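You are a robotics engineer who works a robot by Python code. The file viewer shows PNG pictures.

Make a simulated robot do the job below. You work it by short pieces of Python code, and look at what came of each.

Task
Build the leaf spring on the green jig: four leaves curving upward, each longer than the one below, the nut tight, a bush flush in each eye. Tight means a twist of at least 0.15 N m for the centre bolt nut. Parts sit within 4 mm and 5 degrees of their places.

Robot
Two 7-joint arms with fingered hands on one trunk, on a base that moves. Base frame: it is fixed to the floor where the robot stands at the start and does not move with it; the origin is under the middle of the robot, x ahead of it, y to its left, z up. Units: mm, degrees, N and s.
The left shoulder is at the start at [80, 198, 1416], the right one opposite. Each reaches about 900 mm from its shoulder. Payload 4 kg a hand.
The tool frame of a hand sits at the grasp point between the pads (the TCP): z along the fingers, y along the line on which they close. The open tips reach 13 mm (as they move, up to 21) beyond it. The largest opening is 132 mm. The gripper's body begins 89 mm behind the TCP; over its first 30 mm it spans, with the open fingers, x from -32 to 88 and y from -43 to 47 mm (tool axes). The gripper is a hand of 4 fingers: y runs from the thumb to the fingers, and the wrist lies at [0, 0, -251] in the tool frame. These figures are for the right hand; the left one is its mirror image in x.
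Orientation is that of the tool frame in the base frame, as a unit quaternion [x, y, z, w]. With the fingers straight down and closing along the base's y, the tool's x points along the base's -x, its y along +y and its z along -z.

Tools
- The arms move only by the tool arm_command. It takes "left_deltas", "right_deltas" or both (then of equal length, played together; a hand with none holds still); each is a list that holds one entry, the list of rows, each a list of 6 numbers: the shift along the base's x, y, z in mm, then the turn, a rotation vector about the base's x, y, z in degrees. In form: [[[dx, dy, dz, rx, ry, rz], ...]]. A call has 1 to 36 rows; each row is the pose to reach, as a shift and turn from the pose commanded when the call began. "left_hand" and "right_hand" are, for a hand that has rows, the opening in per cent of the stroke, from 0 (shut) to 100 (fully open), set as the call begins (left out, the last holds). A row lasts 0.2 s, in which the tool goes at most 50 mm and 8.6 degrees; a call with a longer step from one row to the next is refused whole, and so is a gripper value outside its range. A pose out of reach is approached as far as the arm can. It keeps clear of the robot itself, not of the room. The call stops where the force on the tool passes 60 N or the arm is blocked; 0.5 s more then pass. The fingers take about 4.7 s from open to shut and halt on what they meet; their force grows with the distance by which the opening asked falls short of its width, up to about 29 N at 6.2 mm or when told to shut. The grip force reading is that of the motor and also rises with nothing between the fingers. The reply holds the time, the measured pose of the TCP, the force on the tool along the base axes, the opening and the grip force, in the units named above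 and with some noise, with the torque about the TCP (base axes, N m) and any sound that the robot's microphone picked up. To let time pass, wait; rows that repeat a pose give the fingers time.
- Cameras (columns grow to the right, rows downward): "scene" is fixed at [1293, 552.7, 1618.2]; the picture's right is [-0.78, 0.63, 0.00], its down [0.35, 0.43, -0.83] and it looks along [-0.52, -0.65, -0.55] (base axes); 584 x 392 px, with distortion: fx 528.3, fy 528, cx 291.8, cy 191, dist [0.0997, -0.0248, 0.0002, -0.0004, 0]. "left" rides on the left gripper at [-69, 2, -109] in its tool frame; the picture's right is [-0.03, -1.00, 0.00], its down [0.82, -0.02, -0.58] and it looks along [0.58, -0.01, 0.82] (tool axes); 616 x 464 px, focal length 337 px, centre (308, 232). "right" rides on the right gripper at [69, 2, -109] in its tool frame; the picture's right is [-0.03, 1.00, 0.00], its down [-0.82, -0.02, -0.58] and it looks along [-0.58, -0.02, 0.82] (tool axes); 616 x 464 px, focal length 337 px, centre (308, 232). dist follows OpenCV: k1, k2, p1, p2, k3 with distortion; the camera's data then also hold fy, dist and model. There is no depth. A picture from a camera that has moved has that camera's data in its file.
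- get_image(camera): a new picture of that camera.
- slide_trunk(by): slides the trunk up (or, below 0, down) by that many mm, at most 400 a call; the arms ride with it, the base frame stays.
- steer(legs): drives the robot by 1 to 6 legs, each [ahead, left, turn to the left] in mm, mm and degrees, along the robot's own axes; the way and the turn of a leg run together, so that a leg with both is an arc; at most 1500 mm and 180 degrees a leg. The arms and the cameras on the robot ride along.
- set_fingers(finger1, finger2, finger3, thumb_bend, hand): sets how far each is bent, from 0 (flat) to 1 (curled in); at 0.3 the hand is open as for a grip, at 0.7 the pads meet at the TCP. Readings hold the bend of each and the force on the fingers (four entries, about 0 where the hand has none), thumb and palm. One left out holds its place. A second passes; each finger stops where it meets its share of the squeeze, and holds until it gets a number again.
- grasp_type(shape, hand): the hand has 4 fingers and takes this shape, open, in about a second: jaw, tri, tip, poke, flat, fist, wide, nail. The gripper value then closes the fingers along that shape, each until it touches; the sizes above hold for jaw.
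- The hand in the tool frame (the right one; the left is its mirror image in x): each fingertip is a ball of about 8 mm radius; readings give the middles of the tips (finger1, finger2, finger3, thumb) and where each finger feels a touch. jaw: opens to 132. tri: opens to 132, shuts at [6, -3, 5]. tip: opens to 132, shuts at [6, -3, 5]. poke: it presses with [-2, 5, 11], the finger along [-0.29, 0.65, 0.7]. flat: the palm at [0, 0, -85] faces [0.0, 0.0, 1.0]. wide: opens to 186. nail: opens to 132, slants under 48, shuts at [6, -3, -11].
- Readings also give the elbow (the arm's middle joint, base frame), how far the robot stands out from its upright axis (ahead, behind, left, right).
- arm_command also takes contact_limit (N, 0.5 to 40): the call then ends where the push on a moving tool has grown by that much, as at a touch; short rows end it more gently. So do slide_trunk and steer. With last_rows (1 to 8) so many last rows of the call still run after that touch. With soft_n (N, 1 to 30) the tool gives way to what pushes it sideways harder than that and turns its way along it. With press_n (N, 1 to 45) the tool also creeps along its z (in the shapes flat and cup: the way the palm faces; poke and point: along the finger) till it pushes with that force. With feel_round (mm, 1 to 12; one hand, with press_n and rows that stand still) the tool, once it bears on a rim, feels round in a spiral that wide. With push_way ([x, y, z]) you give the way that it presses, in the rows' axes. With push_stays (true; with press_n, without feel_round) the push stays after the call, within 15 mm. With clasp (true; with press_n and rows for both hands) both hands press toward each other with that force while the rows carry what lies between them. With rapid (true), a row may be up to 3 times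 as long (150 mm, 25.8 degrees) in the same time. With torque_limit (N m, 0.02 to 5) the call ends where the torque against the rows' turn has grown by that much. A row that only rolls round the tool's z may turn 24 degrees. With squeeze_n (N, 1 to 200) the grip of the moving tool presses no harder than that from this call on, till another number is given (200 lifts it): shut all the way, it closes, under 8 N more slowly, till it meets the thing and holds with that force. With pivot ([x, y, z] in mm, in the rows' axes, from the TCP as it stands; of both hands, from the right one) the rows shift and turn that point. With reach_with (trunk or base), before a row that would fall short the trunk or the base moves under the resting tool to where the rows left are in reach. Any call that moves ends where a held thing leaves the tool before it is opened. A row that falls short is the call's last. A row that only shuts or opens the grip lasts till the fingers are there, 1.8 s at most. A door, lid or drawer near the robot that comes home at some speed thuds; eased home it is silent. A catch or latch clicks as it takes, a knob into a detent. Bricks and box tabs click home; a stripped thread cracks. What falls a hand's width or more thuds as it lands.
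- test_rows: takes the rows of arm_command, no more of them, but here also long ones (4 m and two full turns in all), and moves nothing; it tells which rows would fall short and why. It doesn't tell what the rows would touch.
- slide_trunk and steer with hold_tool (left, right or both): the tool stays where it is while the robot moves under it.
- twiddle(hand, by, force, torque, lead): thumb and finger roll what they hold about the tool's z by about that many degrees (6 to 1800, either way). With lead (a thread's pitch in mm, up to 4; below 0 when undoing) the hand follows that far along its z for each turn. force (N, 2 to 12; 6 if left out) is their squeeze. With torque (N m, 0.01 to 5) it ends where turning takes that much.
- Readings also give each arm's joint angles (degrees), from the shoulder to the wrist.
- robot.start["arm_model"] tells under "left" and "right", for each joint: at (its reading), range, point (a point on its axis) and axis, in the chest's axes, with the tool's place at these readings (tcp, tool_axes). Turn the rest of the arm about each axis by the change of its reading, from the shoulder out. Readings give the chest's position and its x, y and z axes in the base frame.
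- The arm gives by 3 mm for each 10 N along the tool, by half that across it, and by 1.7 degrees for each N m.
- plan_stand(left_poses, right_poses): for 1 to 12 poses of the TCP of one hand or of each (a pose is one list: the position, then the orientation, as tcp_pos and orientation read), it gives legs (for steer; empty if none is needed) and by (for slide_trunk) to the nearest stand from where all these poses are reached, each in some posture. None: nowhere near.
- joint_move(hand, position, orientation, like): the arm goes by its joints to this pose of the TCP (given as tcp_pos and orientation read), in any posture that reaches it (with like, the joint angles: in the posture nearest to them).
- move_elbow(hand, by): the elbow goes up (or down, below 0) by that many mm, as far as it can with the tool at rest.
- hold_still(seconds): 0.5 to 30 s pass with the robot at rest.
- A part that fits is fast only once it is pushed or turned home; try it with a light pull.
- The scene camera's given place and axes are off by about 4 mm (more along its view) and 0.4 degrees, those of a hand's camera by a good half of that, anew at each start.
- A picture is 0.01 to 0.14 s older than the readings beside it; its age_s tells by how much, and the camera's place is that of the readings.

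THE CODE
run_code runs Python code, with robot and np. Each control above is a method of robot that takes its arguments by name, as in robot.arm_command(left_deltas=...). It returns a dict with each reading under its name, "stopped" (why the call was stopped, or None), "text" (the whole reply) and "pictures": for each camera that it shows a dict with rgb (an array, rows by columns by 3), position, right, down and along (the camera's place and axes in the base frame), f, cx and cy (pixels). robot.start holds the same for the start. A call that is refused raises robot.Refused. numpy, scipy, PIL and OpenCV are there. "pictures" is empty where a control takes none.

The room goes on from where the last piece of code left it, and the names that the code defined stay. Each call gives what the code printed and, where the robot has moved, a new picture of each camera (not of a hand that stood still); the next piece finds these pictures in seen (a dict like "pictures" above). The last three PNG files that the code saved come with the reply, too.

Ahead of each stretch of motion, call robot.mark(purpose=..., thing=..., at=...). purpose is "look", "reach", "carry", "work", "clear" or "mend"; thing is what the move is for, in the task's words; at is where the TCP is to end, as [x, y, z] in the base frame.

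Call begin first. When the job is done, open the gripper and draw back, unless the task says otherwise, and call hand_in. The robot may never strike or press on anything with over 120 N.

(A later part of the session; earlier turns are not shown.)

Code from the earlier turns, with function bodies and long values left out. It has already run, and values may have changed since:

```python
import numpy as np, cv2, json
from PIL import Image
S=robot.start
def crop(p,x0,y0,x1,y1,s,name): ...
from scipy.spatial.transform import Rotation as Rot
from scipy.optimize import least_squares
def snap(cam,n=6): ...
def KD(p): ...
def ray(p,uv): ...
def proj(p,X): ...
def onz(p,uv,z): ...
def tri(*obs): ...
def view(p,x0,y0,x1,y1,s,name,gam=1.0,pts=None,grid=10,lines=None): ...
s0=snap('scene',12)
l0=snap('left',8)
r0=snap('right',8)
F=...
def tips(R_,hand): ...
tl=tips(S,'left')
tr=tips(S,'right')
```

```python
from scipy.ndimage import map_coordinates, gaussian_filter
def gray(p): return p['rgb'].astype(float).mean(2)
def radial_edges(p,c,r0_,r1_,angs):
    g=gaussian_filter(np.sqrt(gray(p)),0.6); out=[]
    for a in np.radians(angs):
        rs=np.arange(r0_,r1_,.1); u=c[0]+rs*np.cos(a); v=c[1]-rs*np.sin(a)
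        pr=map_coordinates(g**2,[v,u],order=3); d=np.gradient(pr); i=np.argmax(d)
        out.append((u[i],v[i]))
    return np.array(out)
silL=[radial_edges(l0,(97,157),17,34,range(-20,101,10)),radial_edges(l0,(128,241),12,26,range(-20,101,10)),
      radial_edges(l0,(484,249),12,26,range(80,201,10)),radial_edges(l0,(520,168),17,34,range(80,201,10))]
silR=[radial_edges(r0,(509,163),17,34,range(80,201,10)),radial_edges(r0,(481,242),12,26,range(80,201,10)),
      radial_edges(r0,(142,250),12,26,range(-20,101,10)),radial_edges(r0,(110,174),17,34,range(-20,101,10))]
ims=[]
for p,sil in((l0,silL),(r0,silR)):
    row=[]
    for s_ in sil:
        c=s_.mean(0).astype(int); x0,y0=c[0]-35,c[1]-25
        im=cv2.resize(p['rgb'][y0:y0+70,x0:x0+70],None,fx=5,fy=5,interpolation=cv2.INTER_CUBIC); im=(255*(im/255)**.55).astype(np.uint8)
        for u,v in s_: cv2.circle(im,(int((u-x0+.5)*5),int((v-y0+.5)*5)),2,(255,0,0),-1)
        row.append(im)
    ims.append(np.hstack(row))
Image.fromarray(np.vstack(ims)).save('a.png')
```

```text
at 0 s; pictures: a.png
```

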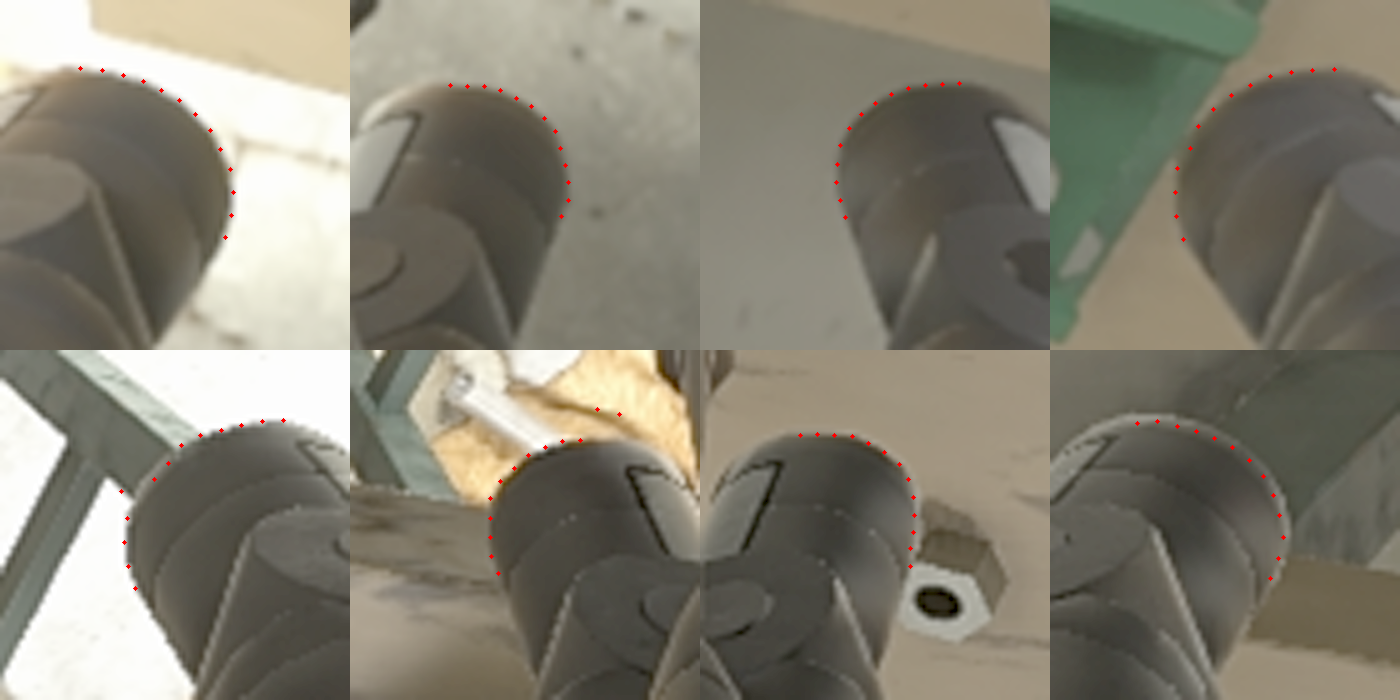

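```python
s0['cam']='scene';l0['cam']='left';r0['cam']='right'
def axes(p):
    A=np.stack([p['right'],p['down'],p['along']],1).astype(float); U,_,V=np.linalg.svd(A); return U@V
CAL={'scene':np.zeros(6),'left':np.zeros(6),'right':np.zeros(6)}
def cor(p,d=None):
    d=CAL[p['cam']] if d is None else d
    A=axes(p); q=dict(p); q['position']=p['position']+A@d[:3]
    B=A@Rot.from_rotvec(np.radians(d[3:])).as_matrix()
    q['right'],q['down'],q['along']=B.T; return q
MOUNT={'right':dict(position=np.array([69.,2,-109]),right=np.array([-.0255,.9997,0]),down=np.array([-.816,-.0205,-.5776]),along=np.array([-.5774,-.0147,.8163]),f=337.2,cx=308.,cy=232.,cam='right'),
'left':dict(position=np.array([-69.,2,-109]),right=np.array([-.0255,-.9997,0]),down=np.array([.816,-.0205,-.5776]),along=np.array([.5774,-.0147,.8163]),f=337.2,cx=308.,cy=232.,cam='left')}
tipN={'right':np.array([[18,73.9,5],[-18,73.9,5],[-18,-73.9,5],[18,-73.9,5.]])}; tipN['left']=tipN['right']*[-1,1,1]
known=[(s0,(404.4,192.3),tl[0]),(s0,(417.2,185.3),tl[1]),(s0,(361.5,155.8),tl[2]),(s0,(348.9,161.3),tl[3]),(s0,(349.3,106.6),tr[2]),(s0,(358.6,102.8),tr[3])]
F['chkC']=[(s0,(330.8,198.8)),(l0,(510,133)),(r0,(436.5,373.7))]
F.pop('chkD',None)
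same=[['A','B','C'],['pA','pB','pC'],['blkA','blkB'],['chkA','chkB','chkC'],['l1end','l1end2']]
def bundle(wsil=1.0,verbose=True):
    names=list(F); X0=np.array([tri(*[(cor(p),uv) for p,uv in F[k]])[0] for k in names])
    pics={id(p):p for v in F.values() for p,_ in v}; pics.update({id(p):p for p,_,_ in known})
    hp=[i for i,p in pics.items() if p['cam']!='scene']; n=len(names)*3
    def res(x):
        C={'scene':x[0:6],'left':x[6:12],'right':x[12:18]}; rad=x[18]; X=dict(zip(names,x[19:19+n].reshape(-1,3))); E=dict(zip(hp,x[19+n:].reshape(-1,6)))
        Q={i:cor(p,C[p['cam']]+E.get(i,0)) for i,p in pics.items()}
        r=[C['scene']/[4,4,7,.4,.4,.4],C['left']/[2.4,2.4,3.5,.25,.25,.25],C['right']/[2.4,2.4,3.5,.25,.25,.25],[(rad-8.3)/1]]
        for e in E.values(): r.append(e/[.4,.4,.4,.07,.07,.07])
        for k in names:
            for p,uv in F[k]: r.append((proj(Q[id(p)],X[k])-uv)/(.4 if p['cam']=='scene' else .6))
        for p,uv,Y in known: r.append((proj(Q[id(p)],Y)-uv)/.7)
        for g in same: z=np.array([X[k][2] for k in g]); r.append((z-z.mean())/.3)
        for h,sil in(('left',silL),('right',silR)):
            m=cor(MOUNT[h],C[h]); A=axes(m)
            for c,s_ in zip(tipN[h],sil):
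                d=np.c_[(s_-[308,232])/337.2,np.ones(len(s_))]@A.T; d/=np.linalg.norm(d,axis=1)[:,None]
                r.append(wsil*np.clip(np.linalg.norm(np.cross(c-m['position'],d),axis=1)-rad,-9,9)/1.5)
        return np.concatenate(r)
    o=least_squares(res,np.r_[CAL['scene'],CAL['left'],CAL['right'],8.3,X0.ravel(),np.zeros(6*len(hp))],loss='soft_l1',f_scale=1.5)
    x=o.x; CAL.update(scene=x[0:6],left=x[6:12],right=x[12:18]); sd=np.sqrt(np.diag(np.linalg.inv(o.jac.T@o.jac)))
    print(CAL,x[18],o.cost); print(sd[:18].reshape(3,6))
    P=dict(zip(names,x[19:19+n].reshape(-1,3)))
    if verbose:
        for i,k in enumerate(names): print(k,P[k],sd[19+3*i:22+3*i],[np.round(proj(cor(p),P[k])-uv,1).tolist() for p,uv in F[k]])
    return P
P=bundle()
for p,uv,Y in known: print(proj(cor(p),Y)-uv)
```

```text
{'scene': array([-5.82,  1.49,  2.1 , -0.2 , -0.43, -0.  ]), 'left': array([-0.28,  0.17,  4.22,  0.02,  0.23, -0.  ]), 'right': array([-0.4 , -0.25, -3.68, -0.1 ,  0.06,  0.13])} 8.166411229980337 15.045163047900857
[[3.59 2.65 4.53 0.13 0.16 0.19]
 [0.7  0.7  0.95 0.21 0.2  0.16]
 [0.72 0.72 0.99 0.2  0.21 0.15]]
A [ 589.45 -130.71  832.59] [1.08 0.92 1.36] [[-0.4, 0.3], [0.3, 0.3]]
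B [ 527.21 -115.55  832.56] [1.23 0.94 1.36] [[0.0, 0.1], [0.5, 0.1]]
C [ 562.67 -242.51  832.49] [1.11 1.1  1.32] [[-0.0, -0.2], [0.3, -0.0], [0.2, 0.3]]
pA [ 605.26 -121.42  826.8 ] [1.05 0.9  1.38] [[0.0, -0.2], [0.4, -0.1]]
pB [ 518.01 -101.23  826.83] [1.28 0.95 1.38] [[0.1, 0.0], [0.5, -0.0]]
pC [ 572.1  -256.74  826.84] [1.11 1.14 1.34] [[-0.1, -0.1], [0.4, -0.1], [0.3, -0.1]]
blkA [ 585.55 -145.83  856.55] [1.11 1.07 1.85] [[-0.1, 0.0], [0.4, 0.1]]
blkB [ 523.75 -131.45  856.54] [1.4  1.08 1.86] [[0.2, -0.1], [0.5, -0.1]]
chkA [ 583.67 -155.23  885.52] [0.98 0.9  1.29] [[-0.1, 0.3], [0.5, 0.2]]
chkB [ 521.41 -140.79  885.44] [1.22 0.94 1.29] [[0.3, -0.5], [0.5, -0.3]]
chkC [ 569.59 -216.98  885.48] [1.02 1.05 1.24] [[-0.1, 0.4], [1.0, 0.2], [0.7, -0.1]]
bolt [ 545.   -178.8   900.93] [1.62 1.66 2.57] [[0.1, 0.0], [0.6, -0.0]]
nut [ 451.96 -502.44  829.62] [1.25 1.4  1.69] [[0.1, 0.1], [0.2, 0.1]]
h2 [ 711.4  -442.19  841.92] [1.68 1.61 1.9 ] [[0.2, 0.2], [-0.0, 0.3]]
h3 [ 691.89 -193.75  842.55] [1.52 1.46 1.71] [[-0.0, -0.0], [0.3, 0.0]]
b1near [ 595.55 -481.62  837.98] [1.48 1.44 1.71] [[0.0, 0.0], [0.2, 0.1]]
l3end [ 623.   -425.21  864.09] [1.66 1.36 1.71] [[-0.4, -0.5], [0.6, -0.3]]
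l1end [ 736.13 -194.17  844.28] [1.6  1.56 1.81] [[0.1, 0.1], [0.0, 0.2]]
l1end2 [ 762.67 -203.53  844.26] [1.62 1.61 1.82] [[0.0, -0.0], [0.2, 0.1]]
[-0.64 -0.14]
[-0.92  0.13]
[0.15 0.04]
[ 0.74 -0.44]
[ 0.14 -0.18]
[ 0.01 -0.03]
at 0 s; pictures: none, as the robot has not moved
```

```python
sc=cor(s0)
TH=13.4
def frame(th): t=np.radians(th); return np.array([np.cos(t),-np.sin(t),0]),np.array([np.sin(t),np.cos(t),0])
ec,el=frame(TH); ez=np.array([0,0,1.])
J=np.array([545.,-179,0])
def loc(X): X=np.array(X)-J; return np.stack([X@ec,X@el,X@ez],-1)
def glob(c,l,z): return J+c*ec+l*el+z*ez
for k in P: print(k,loc(P[k]))
print('h1',loc(onz(sc,(292.8,283.5),842.3)),'h4',loc(onz(sc,(225.4,234.8),842.3)))
for uv in [(282.2,244.7),(270.5,247.5),(305.3,329),(319.3,325.3)]: print('L1',loc(onz(sc,uv,844.3)))
for uv in [(263,178.7),(253.5,180.5),(346,303),(358.3,298.5)]: print('L3',loc(onz(sc,uv,864)))
for uv in [(202.5,160.5),(217.5,157.5),(248.5,232),(265.8,228)]: print('L2',loc(onz(sc,uv,852)))
for uv in [(266.8,357.3),(376,315),(170.5,176.5)]: print('board',loc(onz(sc,uv,826.6)))
for uv in [(154,172),(298.5,139.5),(469.5,308)]: print('table',loc(onz(sc,uv,820.6)),onz(sc,uv,820.6))
view(s0,255,235,335,340,11,'a.png',.5)
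view(s0,170,145,270,200,13,'b.png',.5)
view(r0,160,360,460,435,5,'c.png',.5)
```

```text
A [ 32.05  57.27 832.59]
B [-32.01  57.6  832.56]
C [ 31.9  -57.69 832.49]
pA [ 45.28  69.98 826.8 ]
pB [-44.28  69.4  826.83]
pC [ 44.38 -69.34 826.84]
blkA [ 31.76  41.67 856.55]
blkB [-31.69  41.33 856.54]
chkA [ 32.11  32.08 885.52]
chkB [-31.8   31.71 885.44]
chkC [ 32.72 -31.25 885.48]
bolt [ -0.04   0.19 900.93]
nut [ -15.55 -336.19  829.62]
h2 [ 222.86 -217.46  841.92]
h3 [146.31  19.69 842.55]
b1near [ 119.3  -282.66  837.98]
l3end [ 132.93 -221.43  864.09]
l1end [189.44  29.53 844.28]
l1end2 [217.43  26.58 844.26]
h1 [220.35 150.65 842.3 ] h4 [293.42 -63.29 842.3 ]
L1 [189.6   29.06 844.3 ]
L1 [217.49  26.64 844.3 ]
L1 [251.6  271.82 844.3 ]
L1 [223.68 275.11 844.3 ]
L3 [ 132.91 -219.07  864.  ]
L3 [ 158.85 -221.7   864.  ]
L3 [159.82 263.28 864.  ]
L3 [132.15 263.11 864.  ]
L2 [ 243.68 -399.01  852.  ]
L2 [ 200.02 -396.95  852.  ]
L2 [245.05 -38.11 852.  ]
L2 [202.94 -34.69 852.  ]
board [336.65 286.48 826.6 ]
board [102.43 285.28 826.6 ]
board [ 339.34 -395.09  826.6 ]
table [ 373.46 -448.32  820.6 ] [ 804.39 -701.66  820.6 ]
table [ -81.65 -447.01  820.6 ] [ 361.98 -594.92  820.6 ]
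table [-80.63 342.68 820.6 ] [545.98 173.04 820.6 ]
at 0 s; pictures: a.png, b.png, c.png
```

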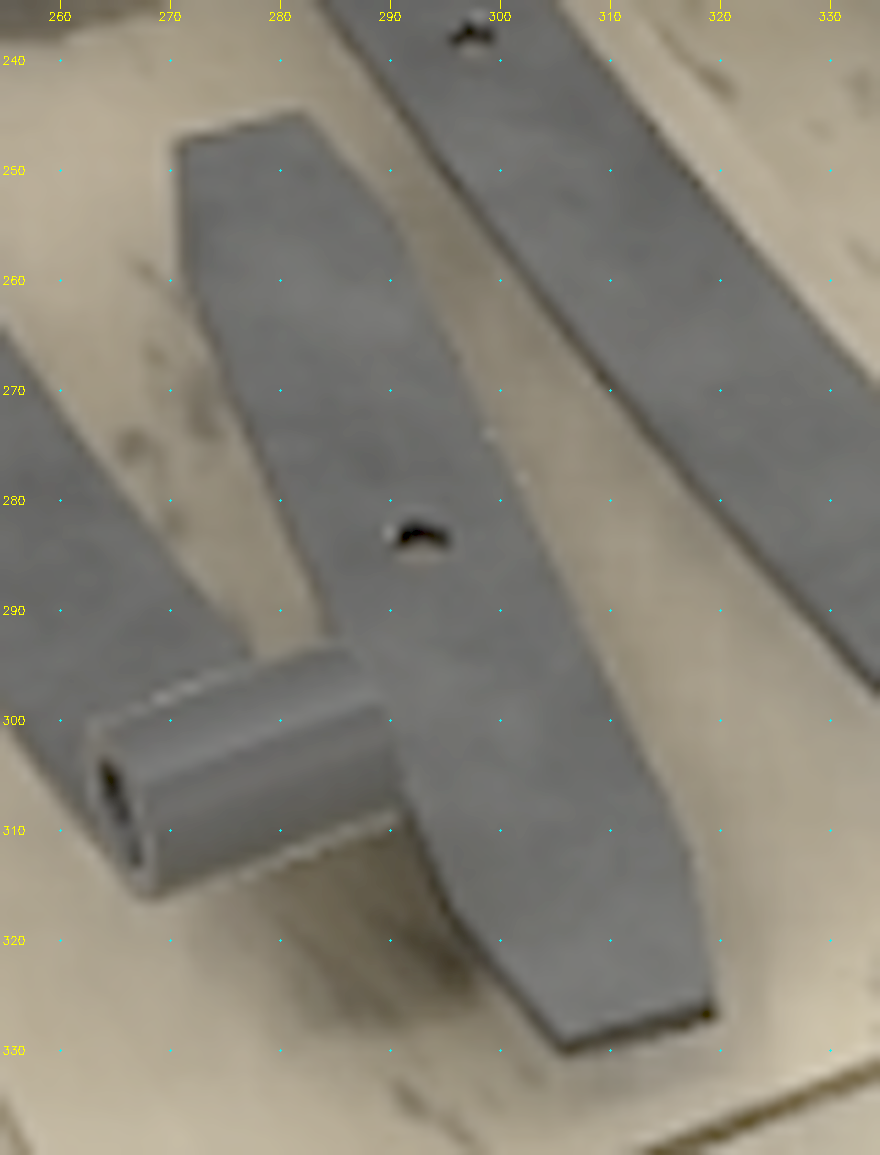

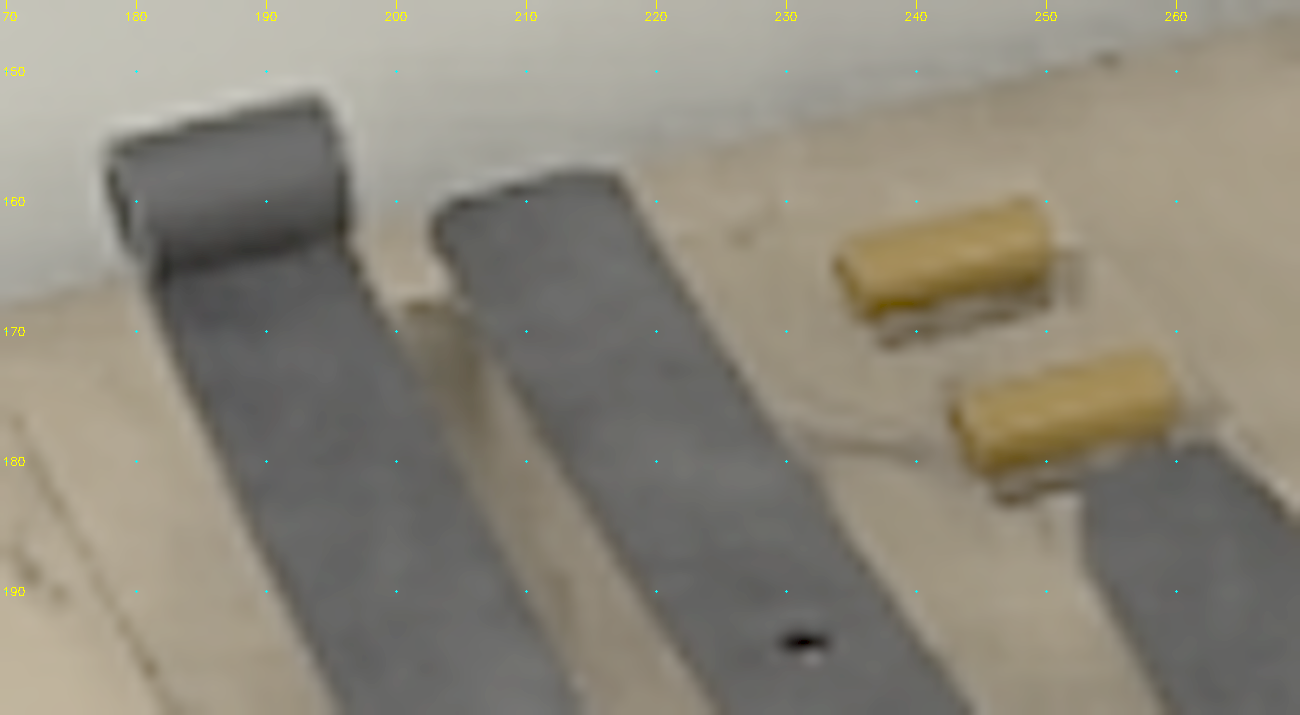

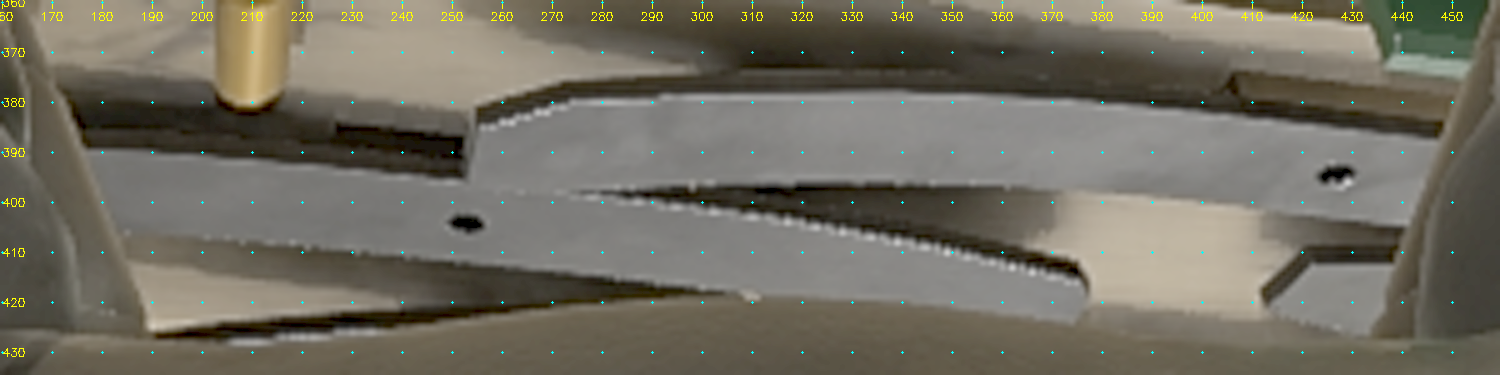

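```python
lc=cor(l0);rc=cor(r0)
X,e=tri((sc,(507.5,371.5)),(lc,(247,196)));print('estop',X,e)
for uv in [(232,161),(260,172),(300,175),(345,182),(217,200),(357,205)]: print('base',onz(lc,uv,X[2]-15),onz(lc,uv,100))
for uv in [(250,252),(330,252)]: print('col',onz(lc,uv,X[2]-15))
for uv in [(228,61),(239,62),(222,151),(231,152),(453,113),(461,114),(418,190),(426,190),(221,20),(221,60)]: print('feet',uv,loc(onz(rc,uv,0)))
# eyes of main leaf
for z in (885,890,895): print(z,loc(onz(sc,(265.3,308),z)),loc(onz(sc,(179.8,161),z)))
Qw=(Rot.from_euler('z',90-TH,degrees=True)*Rot.from_quat([0,1,0,0])); print(Qw.as_matrix())
q=list(Qw.as_quat())
LP=[glob(220,150,845),glob(223,-140,845),glob(146,100,845),glob(293,20,845),glob(0,70,865),glob(0,70,940),glob(-60,300,930)]
RP=[glob(223,-290,845),glob(146,-60,845),glob(293,-140,845),glob(0,-70,865),glob(0,-70,940),glob(-60,-300,930),glob(-15,-336,825),glob(0,0,890)]
r=robot.plan_stand(left_poses=[list(p)+q for p in LP],right_poses=[list(p)+q for p in RP]); print(r['text'])
view(s0,380,250,584,392,6,'a.png',.6,grid=20)
view(s0,340,0,584,260,4,'b.png',.6,grid=20)
```

```text
estop [145.7  128.86 257.23] [array([-1.1,  0.5]), array([-0.5,  1. ])]
base [256.12 164.51 242.23] [193.66 196.54 100.  ]
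base [223.26  84.94 242.23] [155.74 104.69 100.  ]
base [216.53 -34.09 242.23] [147.96 -32.7  100.  ]
base [ 196.77 -170.83  242.23] [ 125.15 -190.54  100.  ]
base [124.1  224.96 242.23] [ 41.27 266.31 100.  ]
base [ 116.98 -216.21  242.23] [  33.06 -242.92  100.  ]
col [-82.42 136.66 242.23]
col [ -75.58 -142.91  242.23]
feet (228, 61) [ -64.   -434.01    0.  ]
feet (239, 62) [ -67.96 -402.23    0.  ]
feet (222, 151) [ 218.36 -434.34    0.  ]
feet (231, 152) [ 215.69 -404.08    0.  ]
feet (453, 113) [-60.58 279.16   0.  ]
feet (461, 114) [-62.92 305.62   0.  ]
feet (418, 190) [222.44 277.72   0.  ]
feet (426, 190) [216.44 306.44   0.  ]
feet (221, 20) [-162.64 -460.15    0.  ]
feet (221, 60) [ -62.46 -454.25    0.  ]
885 [312.94 227.29 885.  ] [ 313.39 -367.23  885.  ]
890 [314.65 231.77 890.  ] [ 315.1  -358.68  890.  ]
895 [316.36 236.25 895.  ] [ 316.81 -350.14  895.  ]
[[-0.23 -0.97  0.  ]
 [-0.97  0.23  0.  ]
 [-0.    0.   -1.  ]]
legs: None
by: None
at 0 s; pictures: scene, a.png, b.png
```

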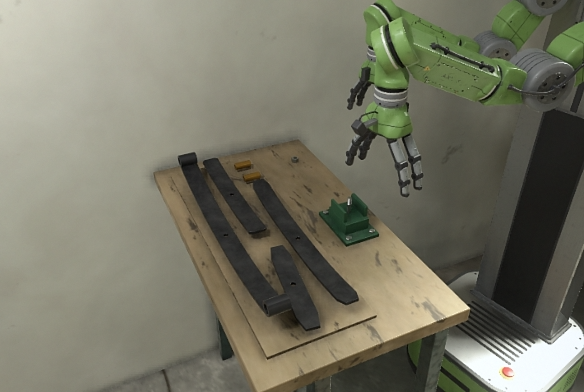

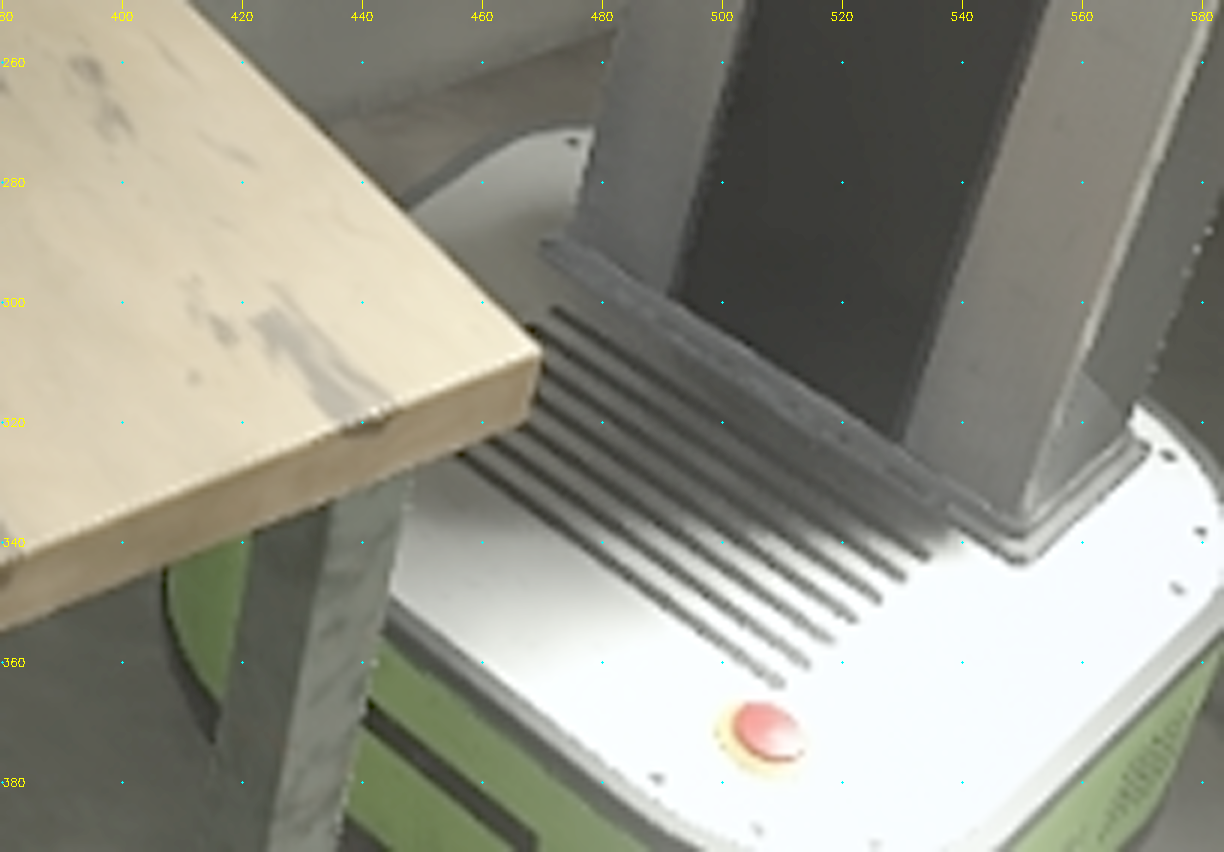

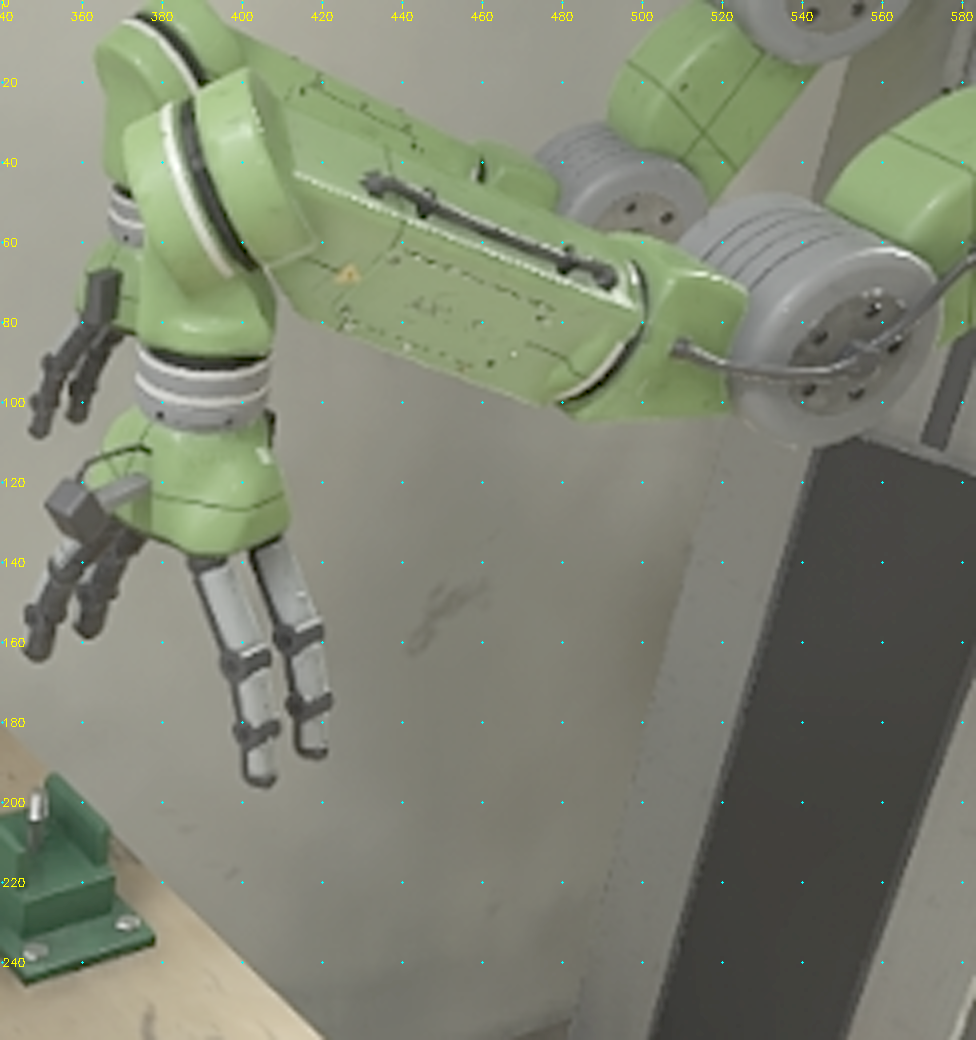

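```python
AM=S['arm_model']
def rv(a,t):
    a=np.array(a)/np.linalg.norm(a);K=np.array([[0,-a[2],a[1]],[a[2],0,-a[0]],[-a[1],a[0],0]]);return np.eye(3)+np.sin(t)*K+(1-np.cos(t))*K@K
def fk(h,q):
    m=AM[h];R=np.eye(3);t=np.zeros(3);pts=[]
    for i in range(7):
        p=np.array(m['point'][i]);pts.append(R@p+t);Ri=rv(m['axis'][i],np.radians(q[i]-m['at'][i]))
        t=t+R@(p-Ri@p);R=R@Ri
    return R@np.array(m['tcp'])+t,R@np.array(m['tool_axes']).T,np.array(pts)
def ik(h,p,Rm,q0):
    lo,hi=np.array(AM[h]['range']).T;lo=lo+2;hi=hi-2;q0=np.clip(q0,lo+.01,hi-.01)
    def f(q):
        t,R,_=fk(h,q);return np.r_[t-p,300*Rot.from_matrix(R@Rm.T).as_rotvec(),0.01*(q-q0)]
    o=least_squares(f,q0,bounds=(lo,hi),max_nfev=60);return o.x,np.linalg.norm(o.fun[:6])
def stand_test(c,l,z,poses):
    C=glob(c,l,z);B=np.stack([ec,el,ez],1)
    for h,PP in poses:
        q=np.array(AM[h]['at']);q[6]+=76 if h=='left' else -76
        for p in PP:
            q,e=ik(h,B.T@(p-C),B.T@Qw.as_matrix(),q);print(h,loc(p),round(e,1),q.round(0),'elbow',(fk(h,q)[2][3]+[c,l,z]).round(0))
stand_test(-365,-60,1290,[('left',LP),('right',RP)])
for L_,R_ in [(LP[:6],RP[:5]),(LP[3:5],RP[2:4]),(LP[:2]+LP[4:6],RP[:1]+RP[3:5])]:
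    print(robot.plan_stand(left_poses=[list(p)+q for p in L_],right_poses=[list(p)+q for p in R_])['text'])
```

```text
left [220. 150. 845.] 0.0 [  1.  34.  -3.  80. 124. 143. -57.] elbow [ -78.  143. 1024.]
left [ 223. -140.  845.] 0.0 [-29.  53. -10.  55. 139. 121. -13.] elbow [ -47.    7. 1091.]
left [146. 100. 845.] 0.0 [ -5.   6.  29.  79. 117. 151. -58.] elbow [-146.  126. 1005.]
left [293.  20. 845.] 0.0 [-12.  51.   2.  41. 142. 115. -27.] elbow [  -7.   81. 1112.]
left [ -0.  70. 865.] 0.0 [-13. -37.  63.  89. 115. 154. -51.] elbow [-284.  138. 1020.]
left [ -0.  70. 940.] 0.0 [-13. -51.  92.  76. 108. 162. -59.] elbow [-279.  137. 1082.]
left [-60. 300. 930.] 0.0 [  35.  -57.   93.   79.  114.  154. -101.] elbow [-298.  131. 1084.]
right [ 223. -290.  845.] 0.0 [  4.  21.  26.  59. 130. 135. -54.] elbow [ -80. -270. 1047.]
right [146. -60. 845.] 0.0 [-24.  13.  28.  69. 124. 142. -31.] elbow [-126. -183. 1025.]
right [ 293. -140.  845.] 0.0 [-11.  49.   6.  38. 142. 114. -26.] elbow [  -8. -200. 1114.]
right [  0. -70. 865.] 0.0 [-33. -26.  59.  81. 115. 154. -32.] elbow [-245. -229. 1019.]
right [  0. -70. 940.] 0.0 [-33. -36.  89.  65. 108. 162. -39.] elbow [-241. -226. 1082.]
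right [ -60. -300.  930.] 0.0 [ 11. -64.  85.  96. 109. 161. -82.] elbow [-343. -246. 1074.]
right [ -15. -336.  825.] 0.0 [ 16. -41.  62.  87. 128. 137. -68.] elbow [-305. -251. 1020.]
right [  0.   0. 890.] 0.0 [-42. -17.  62.  71. 111. 159. -28.] elbow [-216. -192. 1037.]
legs: [[375.0, -225.0, 0.0], [0.0, 0.0, -15.0]]
by: 0.0
legs: [[375.0, -150.0, 0.0]]
by: -100.0
legs: [[300.0, -225.0, 0.0]]
by: -100.0
at 0 s; pictures: scene
```

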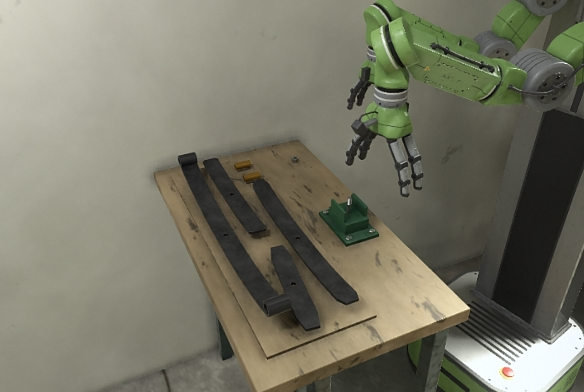

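```python
from scipy.spatial.transform import Slerp
from scipy.ndimage import gaussian_filter1d
ST=dict(S)
def upd(r,show=True,hands=('left','right')):
    global ST
    ST={**ST,**{k:v for k,v in r.items() if k!='pictures'}}
    if show:
        print('t',r.get('time'),'stopped',r['stopped'],{k:v for k,v in r.items() if k not in S})
        for h in hands:
            if h+'_tcp_pos' in r:
                f=np.array(r[h+'_ft_force']);tq=np.array(r[h+'_wrist_torque']);B=np.stack([ec,el,ez])
                print(' ',h,loc(r[h+'_tcp_pos']),'rot',B@(rot(h)*Qw.inv()).as_rotvec(degrees=True),'F',B@f,'T',B@tq,'w',r[h+'_width'],'g',r[h+'_finger_force'],r[h+'_finger forces'])
    return r
def pos(h): return np.array(ST[h+'_tcp_pos'],float)
def rot(h): return Rot.from_quat(ST[h+'_orientation'])
def yaw(d,base=None): return Rot.from_euler('z',d,degrees=True)*(Qw if base is None else base)
def dense(h,wps,step,astep,blend):
    Ps=[pos(h)];Rs=[np.zeros(3)];R0=rot(h)
    for w in wps:
        p,R=(w if isinstance(w,tuple) else (w,None))
        Ps.append(np.array(p,float));Rs.append(Rs[-1] if R is None else (R*R0.inv()).as_rotvec(degrees=True))
    V=np.c_[np.array(Ps)-Ps[0],np.array(Rs)]
    d=np.diff(V,axis=0);seg=np.maximum(np.linalg.norm(d[:,:3],axis=1)/step,np.linalg.norm(d[:,3:],axis=1)/astep)+1e-6
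    return V,seg
def mkrows(left=None,right=None,step=35,astep=7.5,blend=.6,pad=0):
    D={h:dense(h,w,step,astep,blend) for h,w in(('left',left),('right',right)) if w is not None}
    if len(D)==2 and len(D['left'][1])==len(D['right'][1]):
        m=np.maximum(D['left'][1],D['right'][1]);D={h:(v[0],m) for h,v in D.items()}
    T=max(v[1].sum() for v in D.values());out={}
    b=blend if T>1.5 else 0
    n=max(1,int(np.ceil(T+3*b)))
    for h,(V,seg) in D.items():
        t=np.r_[0,np.cumsum(seg)]/seg.sum()*(n-3*b)+1.5*b
        tt=np.arange(-3,n+3.001,.05);W=np.stack([np.interp(tt,t,V[:,i]) for i in range(6)],1)
        if b: W=gaussian_filter1d(W,b/.05,axis=0,mode='nearest')
        rows=[W[int(round((k+3)/.05))] for k in range(1,n+1)];rows[-1]=V[-1];rows+=[V[-1]]*pad
        out[h+'_deltas']=[[[round(float(x),3) for x in r] for r in rows]]
    return out
def go(left=None,right=None,step=35,astep=7.5,blend=.6,pad=0,**kw):
    a=mkrows(left,right,step,astep,blend,pad)
    return upd(robot.arm_command(**a,**kw),hands=[k[:-7] for k in a])
def test(left=None,right=None,**kw): print(robot.test_rows(**mkrows(left,right,**kw))['text'])
def mark(purpose,thing,at): robot.mark(purpose=purpose,thing=thing,at=[round(float(x),1) for x in at])
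SC,SL=-355,-45
Lw=[(np.array([212-SC,90-SL,1045.]),yaw(TH-7.9))];Rw=[(np.array([223-SC,-290-SL,1050.]),yaw(TH))]
test(Lw,Rw);print(np.array(mkrows(Lw,Rw)['right_deltas'][0]))
```

```text
every row is in reach
left fingertips at the last pose, as now bent (base frame): [[495.0, 165.0, 1041.0], [490.0, 130.0, 1041.0], [637.0, 109.0, 1041.0], [642.0, 145.0, 1041.0]]
right fingertips at the last pose, as now bent (base frame): [[502.0, -262.0, 1045.0], [502.0, -226.0, 1045.0], [650.0, -226.0, 1046.0], [650.0, -262.0, 1046.0]]
[[  6.7    2.53   1.52  -0.    -0.     2.16]
 [ 25.38   9.58   5.75  -0.01  -0.01   8.17]
 [ 48.11  18.16  10.9   -0.01  -0.01  15.49]
 [ 71.02  26.81  16.08  -0.02  -0.02  22.87]
 [ 93.93  35.45  21.27  -0.03  -0.03  30.25]
 [116.84  44.1   26.46  -0.04  -0.04  37.62]
 [139.75  52.75  31.65  -0.04  -0.04  45.  ]
 [162.66  61.4   36.84  -0.05  -0.05  52.38]
 [185.57  70.05  42.03  -0.06  -0.06  59.75]
 [208.48  78.69  47.22  -0.07  -0.07  67.13]
 [231.39  87.34  52.4   -0.07  -0.07  74.51]
 [254.12  95.92  57.55  -0.08  -0.08  81.83]
 [272.8  102.97  61.78  -0.09  -0.09  87.84]
 [279.5  105.5   63.3   -0.09  -0.09  90.  ]]
at 0 s; pictures: scene
```

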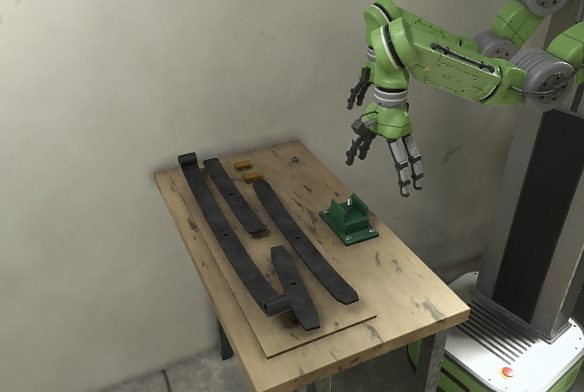

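```python
mark('reach','shortest leaf',glob(212,90,930))
r=go(Lw,Rw,left_hand=38,right_hand=42)
print(r['text'])
def shot(cam,n=5):
    p=snap(cam,n);p['cam']=cam;p['st']=dict(ST);return p
s1=shot('scene',8);l1=shot('left');r1=shot('right')
```

```text
t 4.1 stopped None {"left joints allow a turn about the tool's z of": [120.0, -240.0], "right joints allow a turn about the tool's z of": [250.0, -120.0]}
  left [ -52.14  312.94 1046.1 ] rot [0.07 0.09 5.37] F [0.29 0.07 0.5 ] T [-0.03 -0.02  0.04] w 50.2 g 0.0 [0.0, 0.0, 0.0, 0.0, 0.0, 0.0]
  right [  46.98  -55.22 1050.9 ] rot [ 0.09 -0.07 13.4 ] F [-0.22 -0.36  0.  ] T [ 0.02  0.01 -0.01] w 55.2 g 0.1 [0.0, 0.0, 0.0, 0.0, 0.1, 0.0]
time: 4.1
left_tcp_pos: [566.8, 137.5, 1046.1]
left_orientation: [-0.656, 0.755, 0.001, 0.0]
left_ft_force: [0.3, 0.0, 0.5]
left_wrist_torque: [-0.03, -0.01, 0.04]
left_width: 50.2
left_finger_force: 0.0
left_shape: jaw
left_bend: [0.55, 0.55, 0.55, 0.55]
left_finger forces: [0.0, 0.0, 0.0, 0.0, 0.0, 0.0]
left_fingertips: [[-18.1, 33.2, 5.3], [17.9, 33.1, 4.6], [18.0, -33.0, 4.8], [-18.1, -32.5, 5.5]]
left_joint angles: [-7.0, 15.7, 37.8, 65.0, 104.5, 165.4, -76.5]
left_elbow: [280.5, 174.2, 1183.6]
right_tcp_pos: [577.9, -243.6, 1050.9]
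right_orientation: [0.707, -0.707, 0.0, -0.001]
right_ft_force: [-0.3, -0.3, 0.0]
right_wrist_torque: [0.02, 0.01, -0.01]
right_width: 55.2
right_finger_force: 0.1
right_shape: jaw
right_bend: [0.53, 0.53, 0.53, 0.53]
right_finger forces: [0.0, 0.0, 0.0, 0.0, 0.1, 0.0]
right_fingertips: [[17.5, 34.6, 5.1], [-18.0, 34.6, 4.7], [-18.0, -36.3, 4.9], [18.7, -35.0, 4.5]]
right_joint angles: [5.4, 8.4, 64.4, 36.8, 125.5, 140.9, -60.0]
right_elbow: [274.5, -217.9, 1236.2]
left joints allow a turn about the tool's z of: [120.0, -240.0]
right joints allow a turn about the tool's z of: [250.0, -120.0]
trunk travel left (down, up): [-825.0, 15.0]
robot x, y, heading: [0.7, -0.5, -0.0]
stands out: [646.0, 275.0, 275.0, 339.0]
chest position: [3.5, -0.9, 1416.6]
chest axes: [[1.0, 0.0, -0.0027], [0.0, 1.0, 0.0003], [0.0027, -0.0003, 1.0]]
at 4 s; pictures: scene, right, left
```

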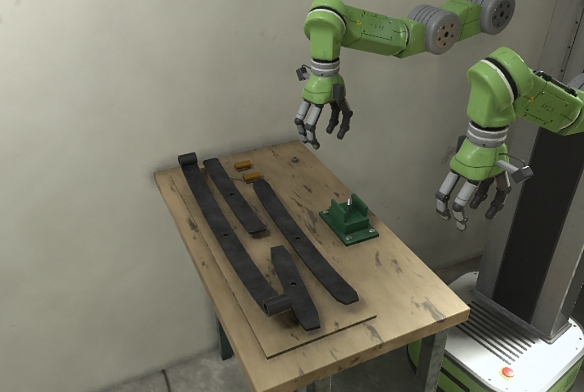

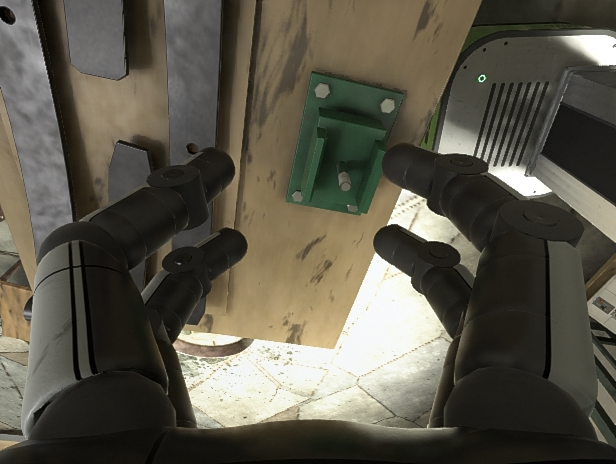

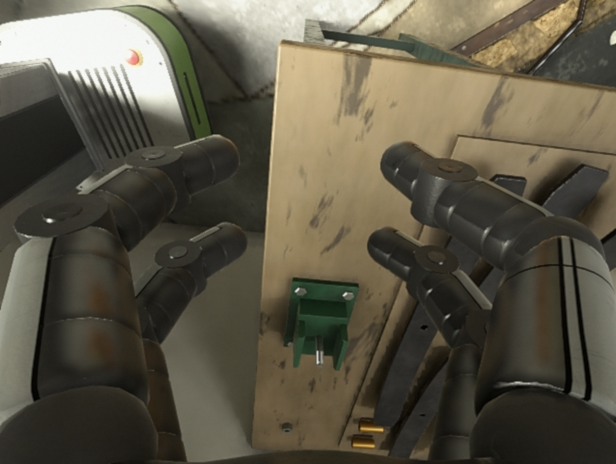

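```python
def onx(h,uv,x):
    o,d=ray(cor(MOUNT[h]),uv);return o+d*(x-o[0])/d[0]
for uv in [(154,156),(62,215),(452,167)]: print('w50',onx('left',uv,-28))
for uv in [(62,159),(26,221),(555,172)]: print('w132',onx('left',uv,-28))
for p,h in((l1,'left'),(r1,'right')):
    Rm=rot(h).as_matrix();print(Rm.T@(p['position']-pos(h)),np.round(Rm.T@axes(p),4).T.tolist())
PP=np.array(list(P.values()))
view(cor(r1),275,60,415,225,7,'a.png',.6,pts=PP)
view(cor(r1),0,0,240,200,5,'b.png',.6,pts=PP)
view(cor(l1),265,265,445,460,6,'c.png',.6,pts=PP)
```

```text
w50 [-28.    44.13 -15.86]
w50 [-28.    51.39 -47.06]
w50 [-28.   -39.37 -18.38]
w132 [-28.    67.55 -19.41]
w132 [-28.    57.01 -49.51]
w132 [-28.   -67.54 -20.05]
[ -69.61    2.39 -108.71] [[-0.027, -0.9996, -0.0013], [0.8157, -0.0213, -0.5781], [0.5779, -0.0166, 0.816]]
[  69.25    2.65 -109.2 ] [[-0.026, 0.9997, 0.0001], [-0.8159, -0.0211, -0.5779], [-0.5777, -0.0151, 0.8161]]
at 4 s; pictures: a.png, b.png, c.png
```

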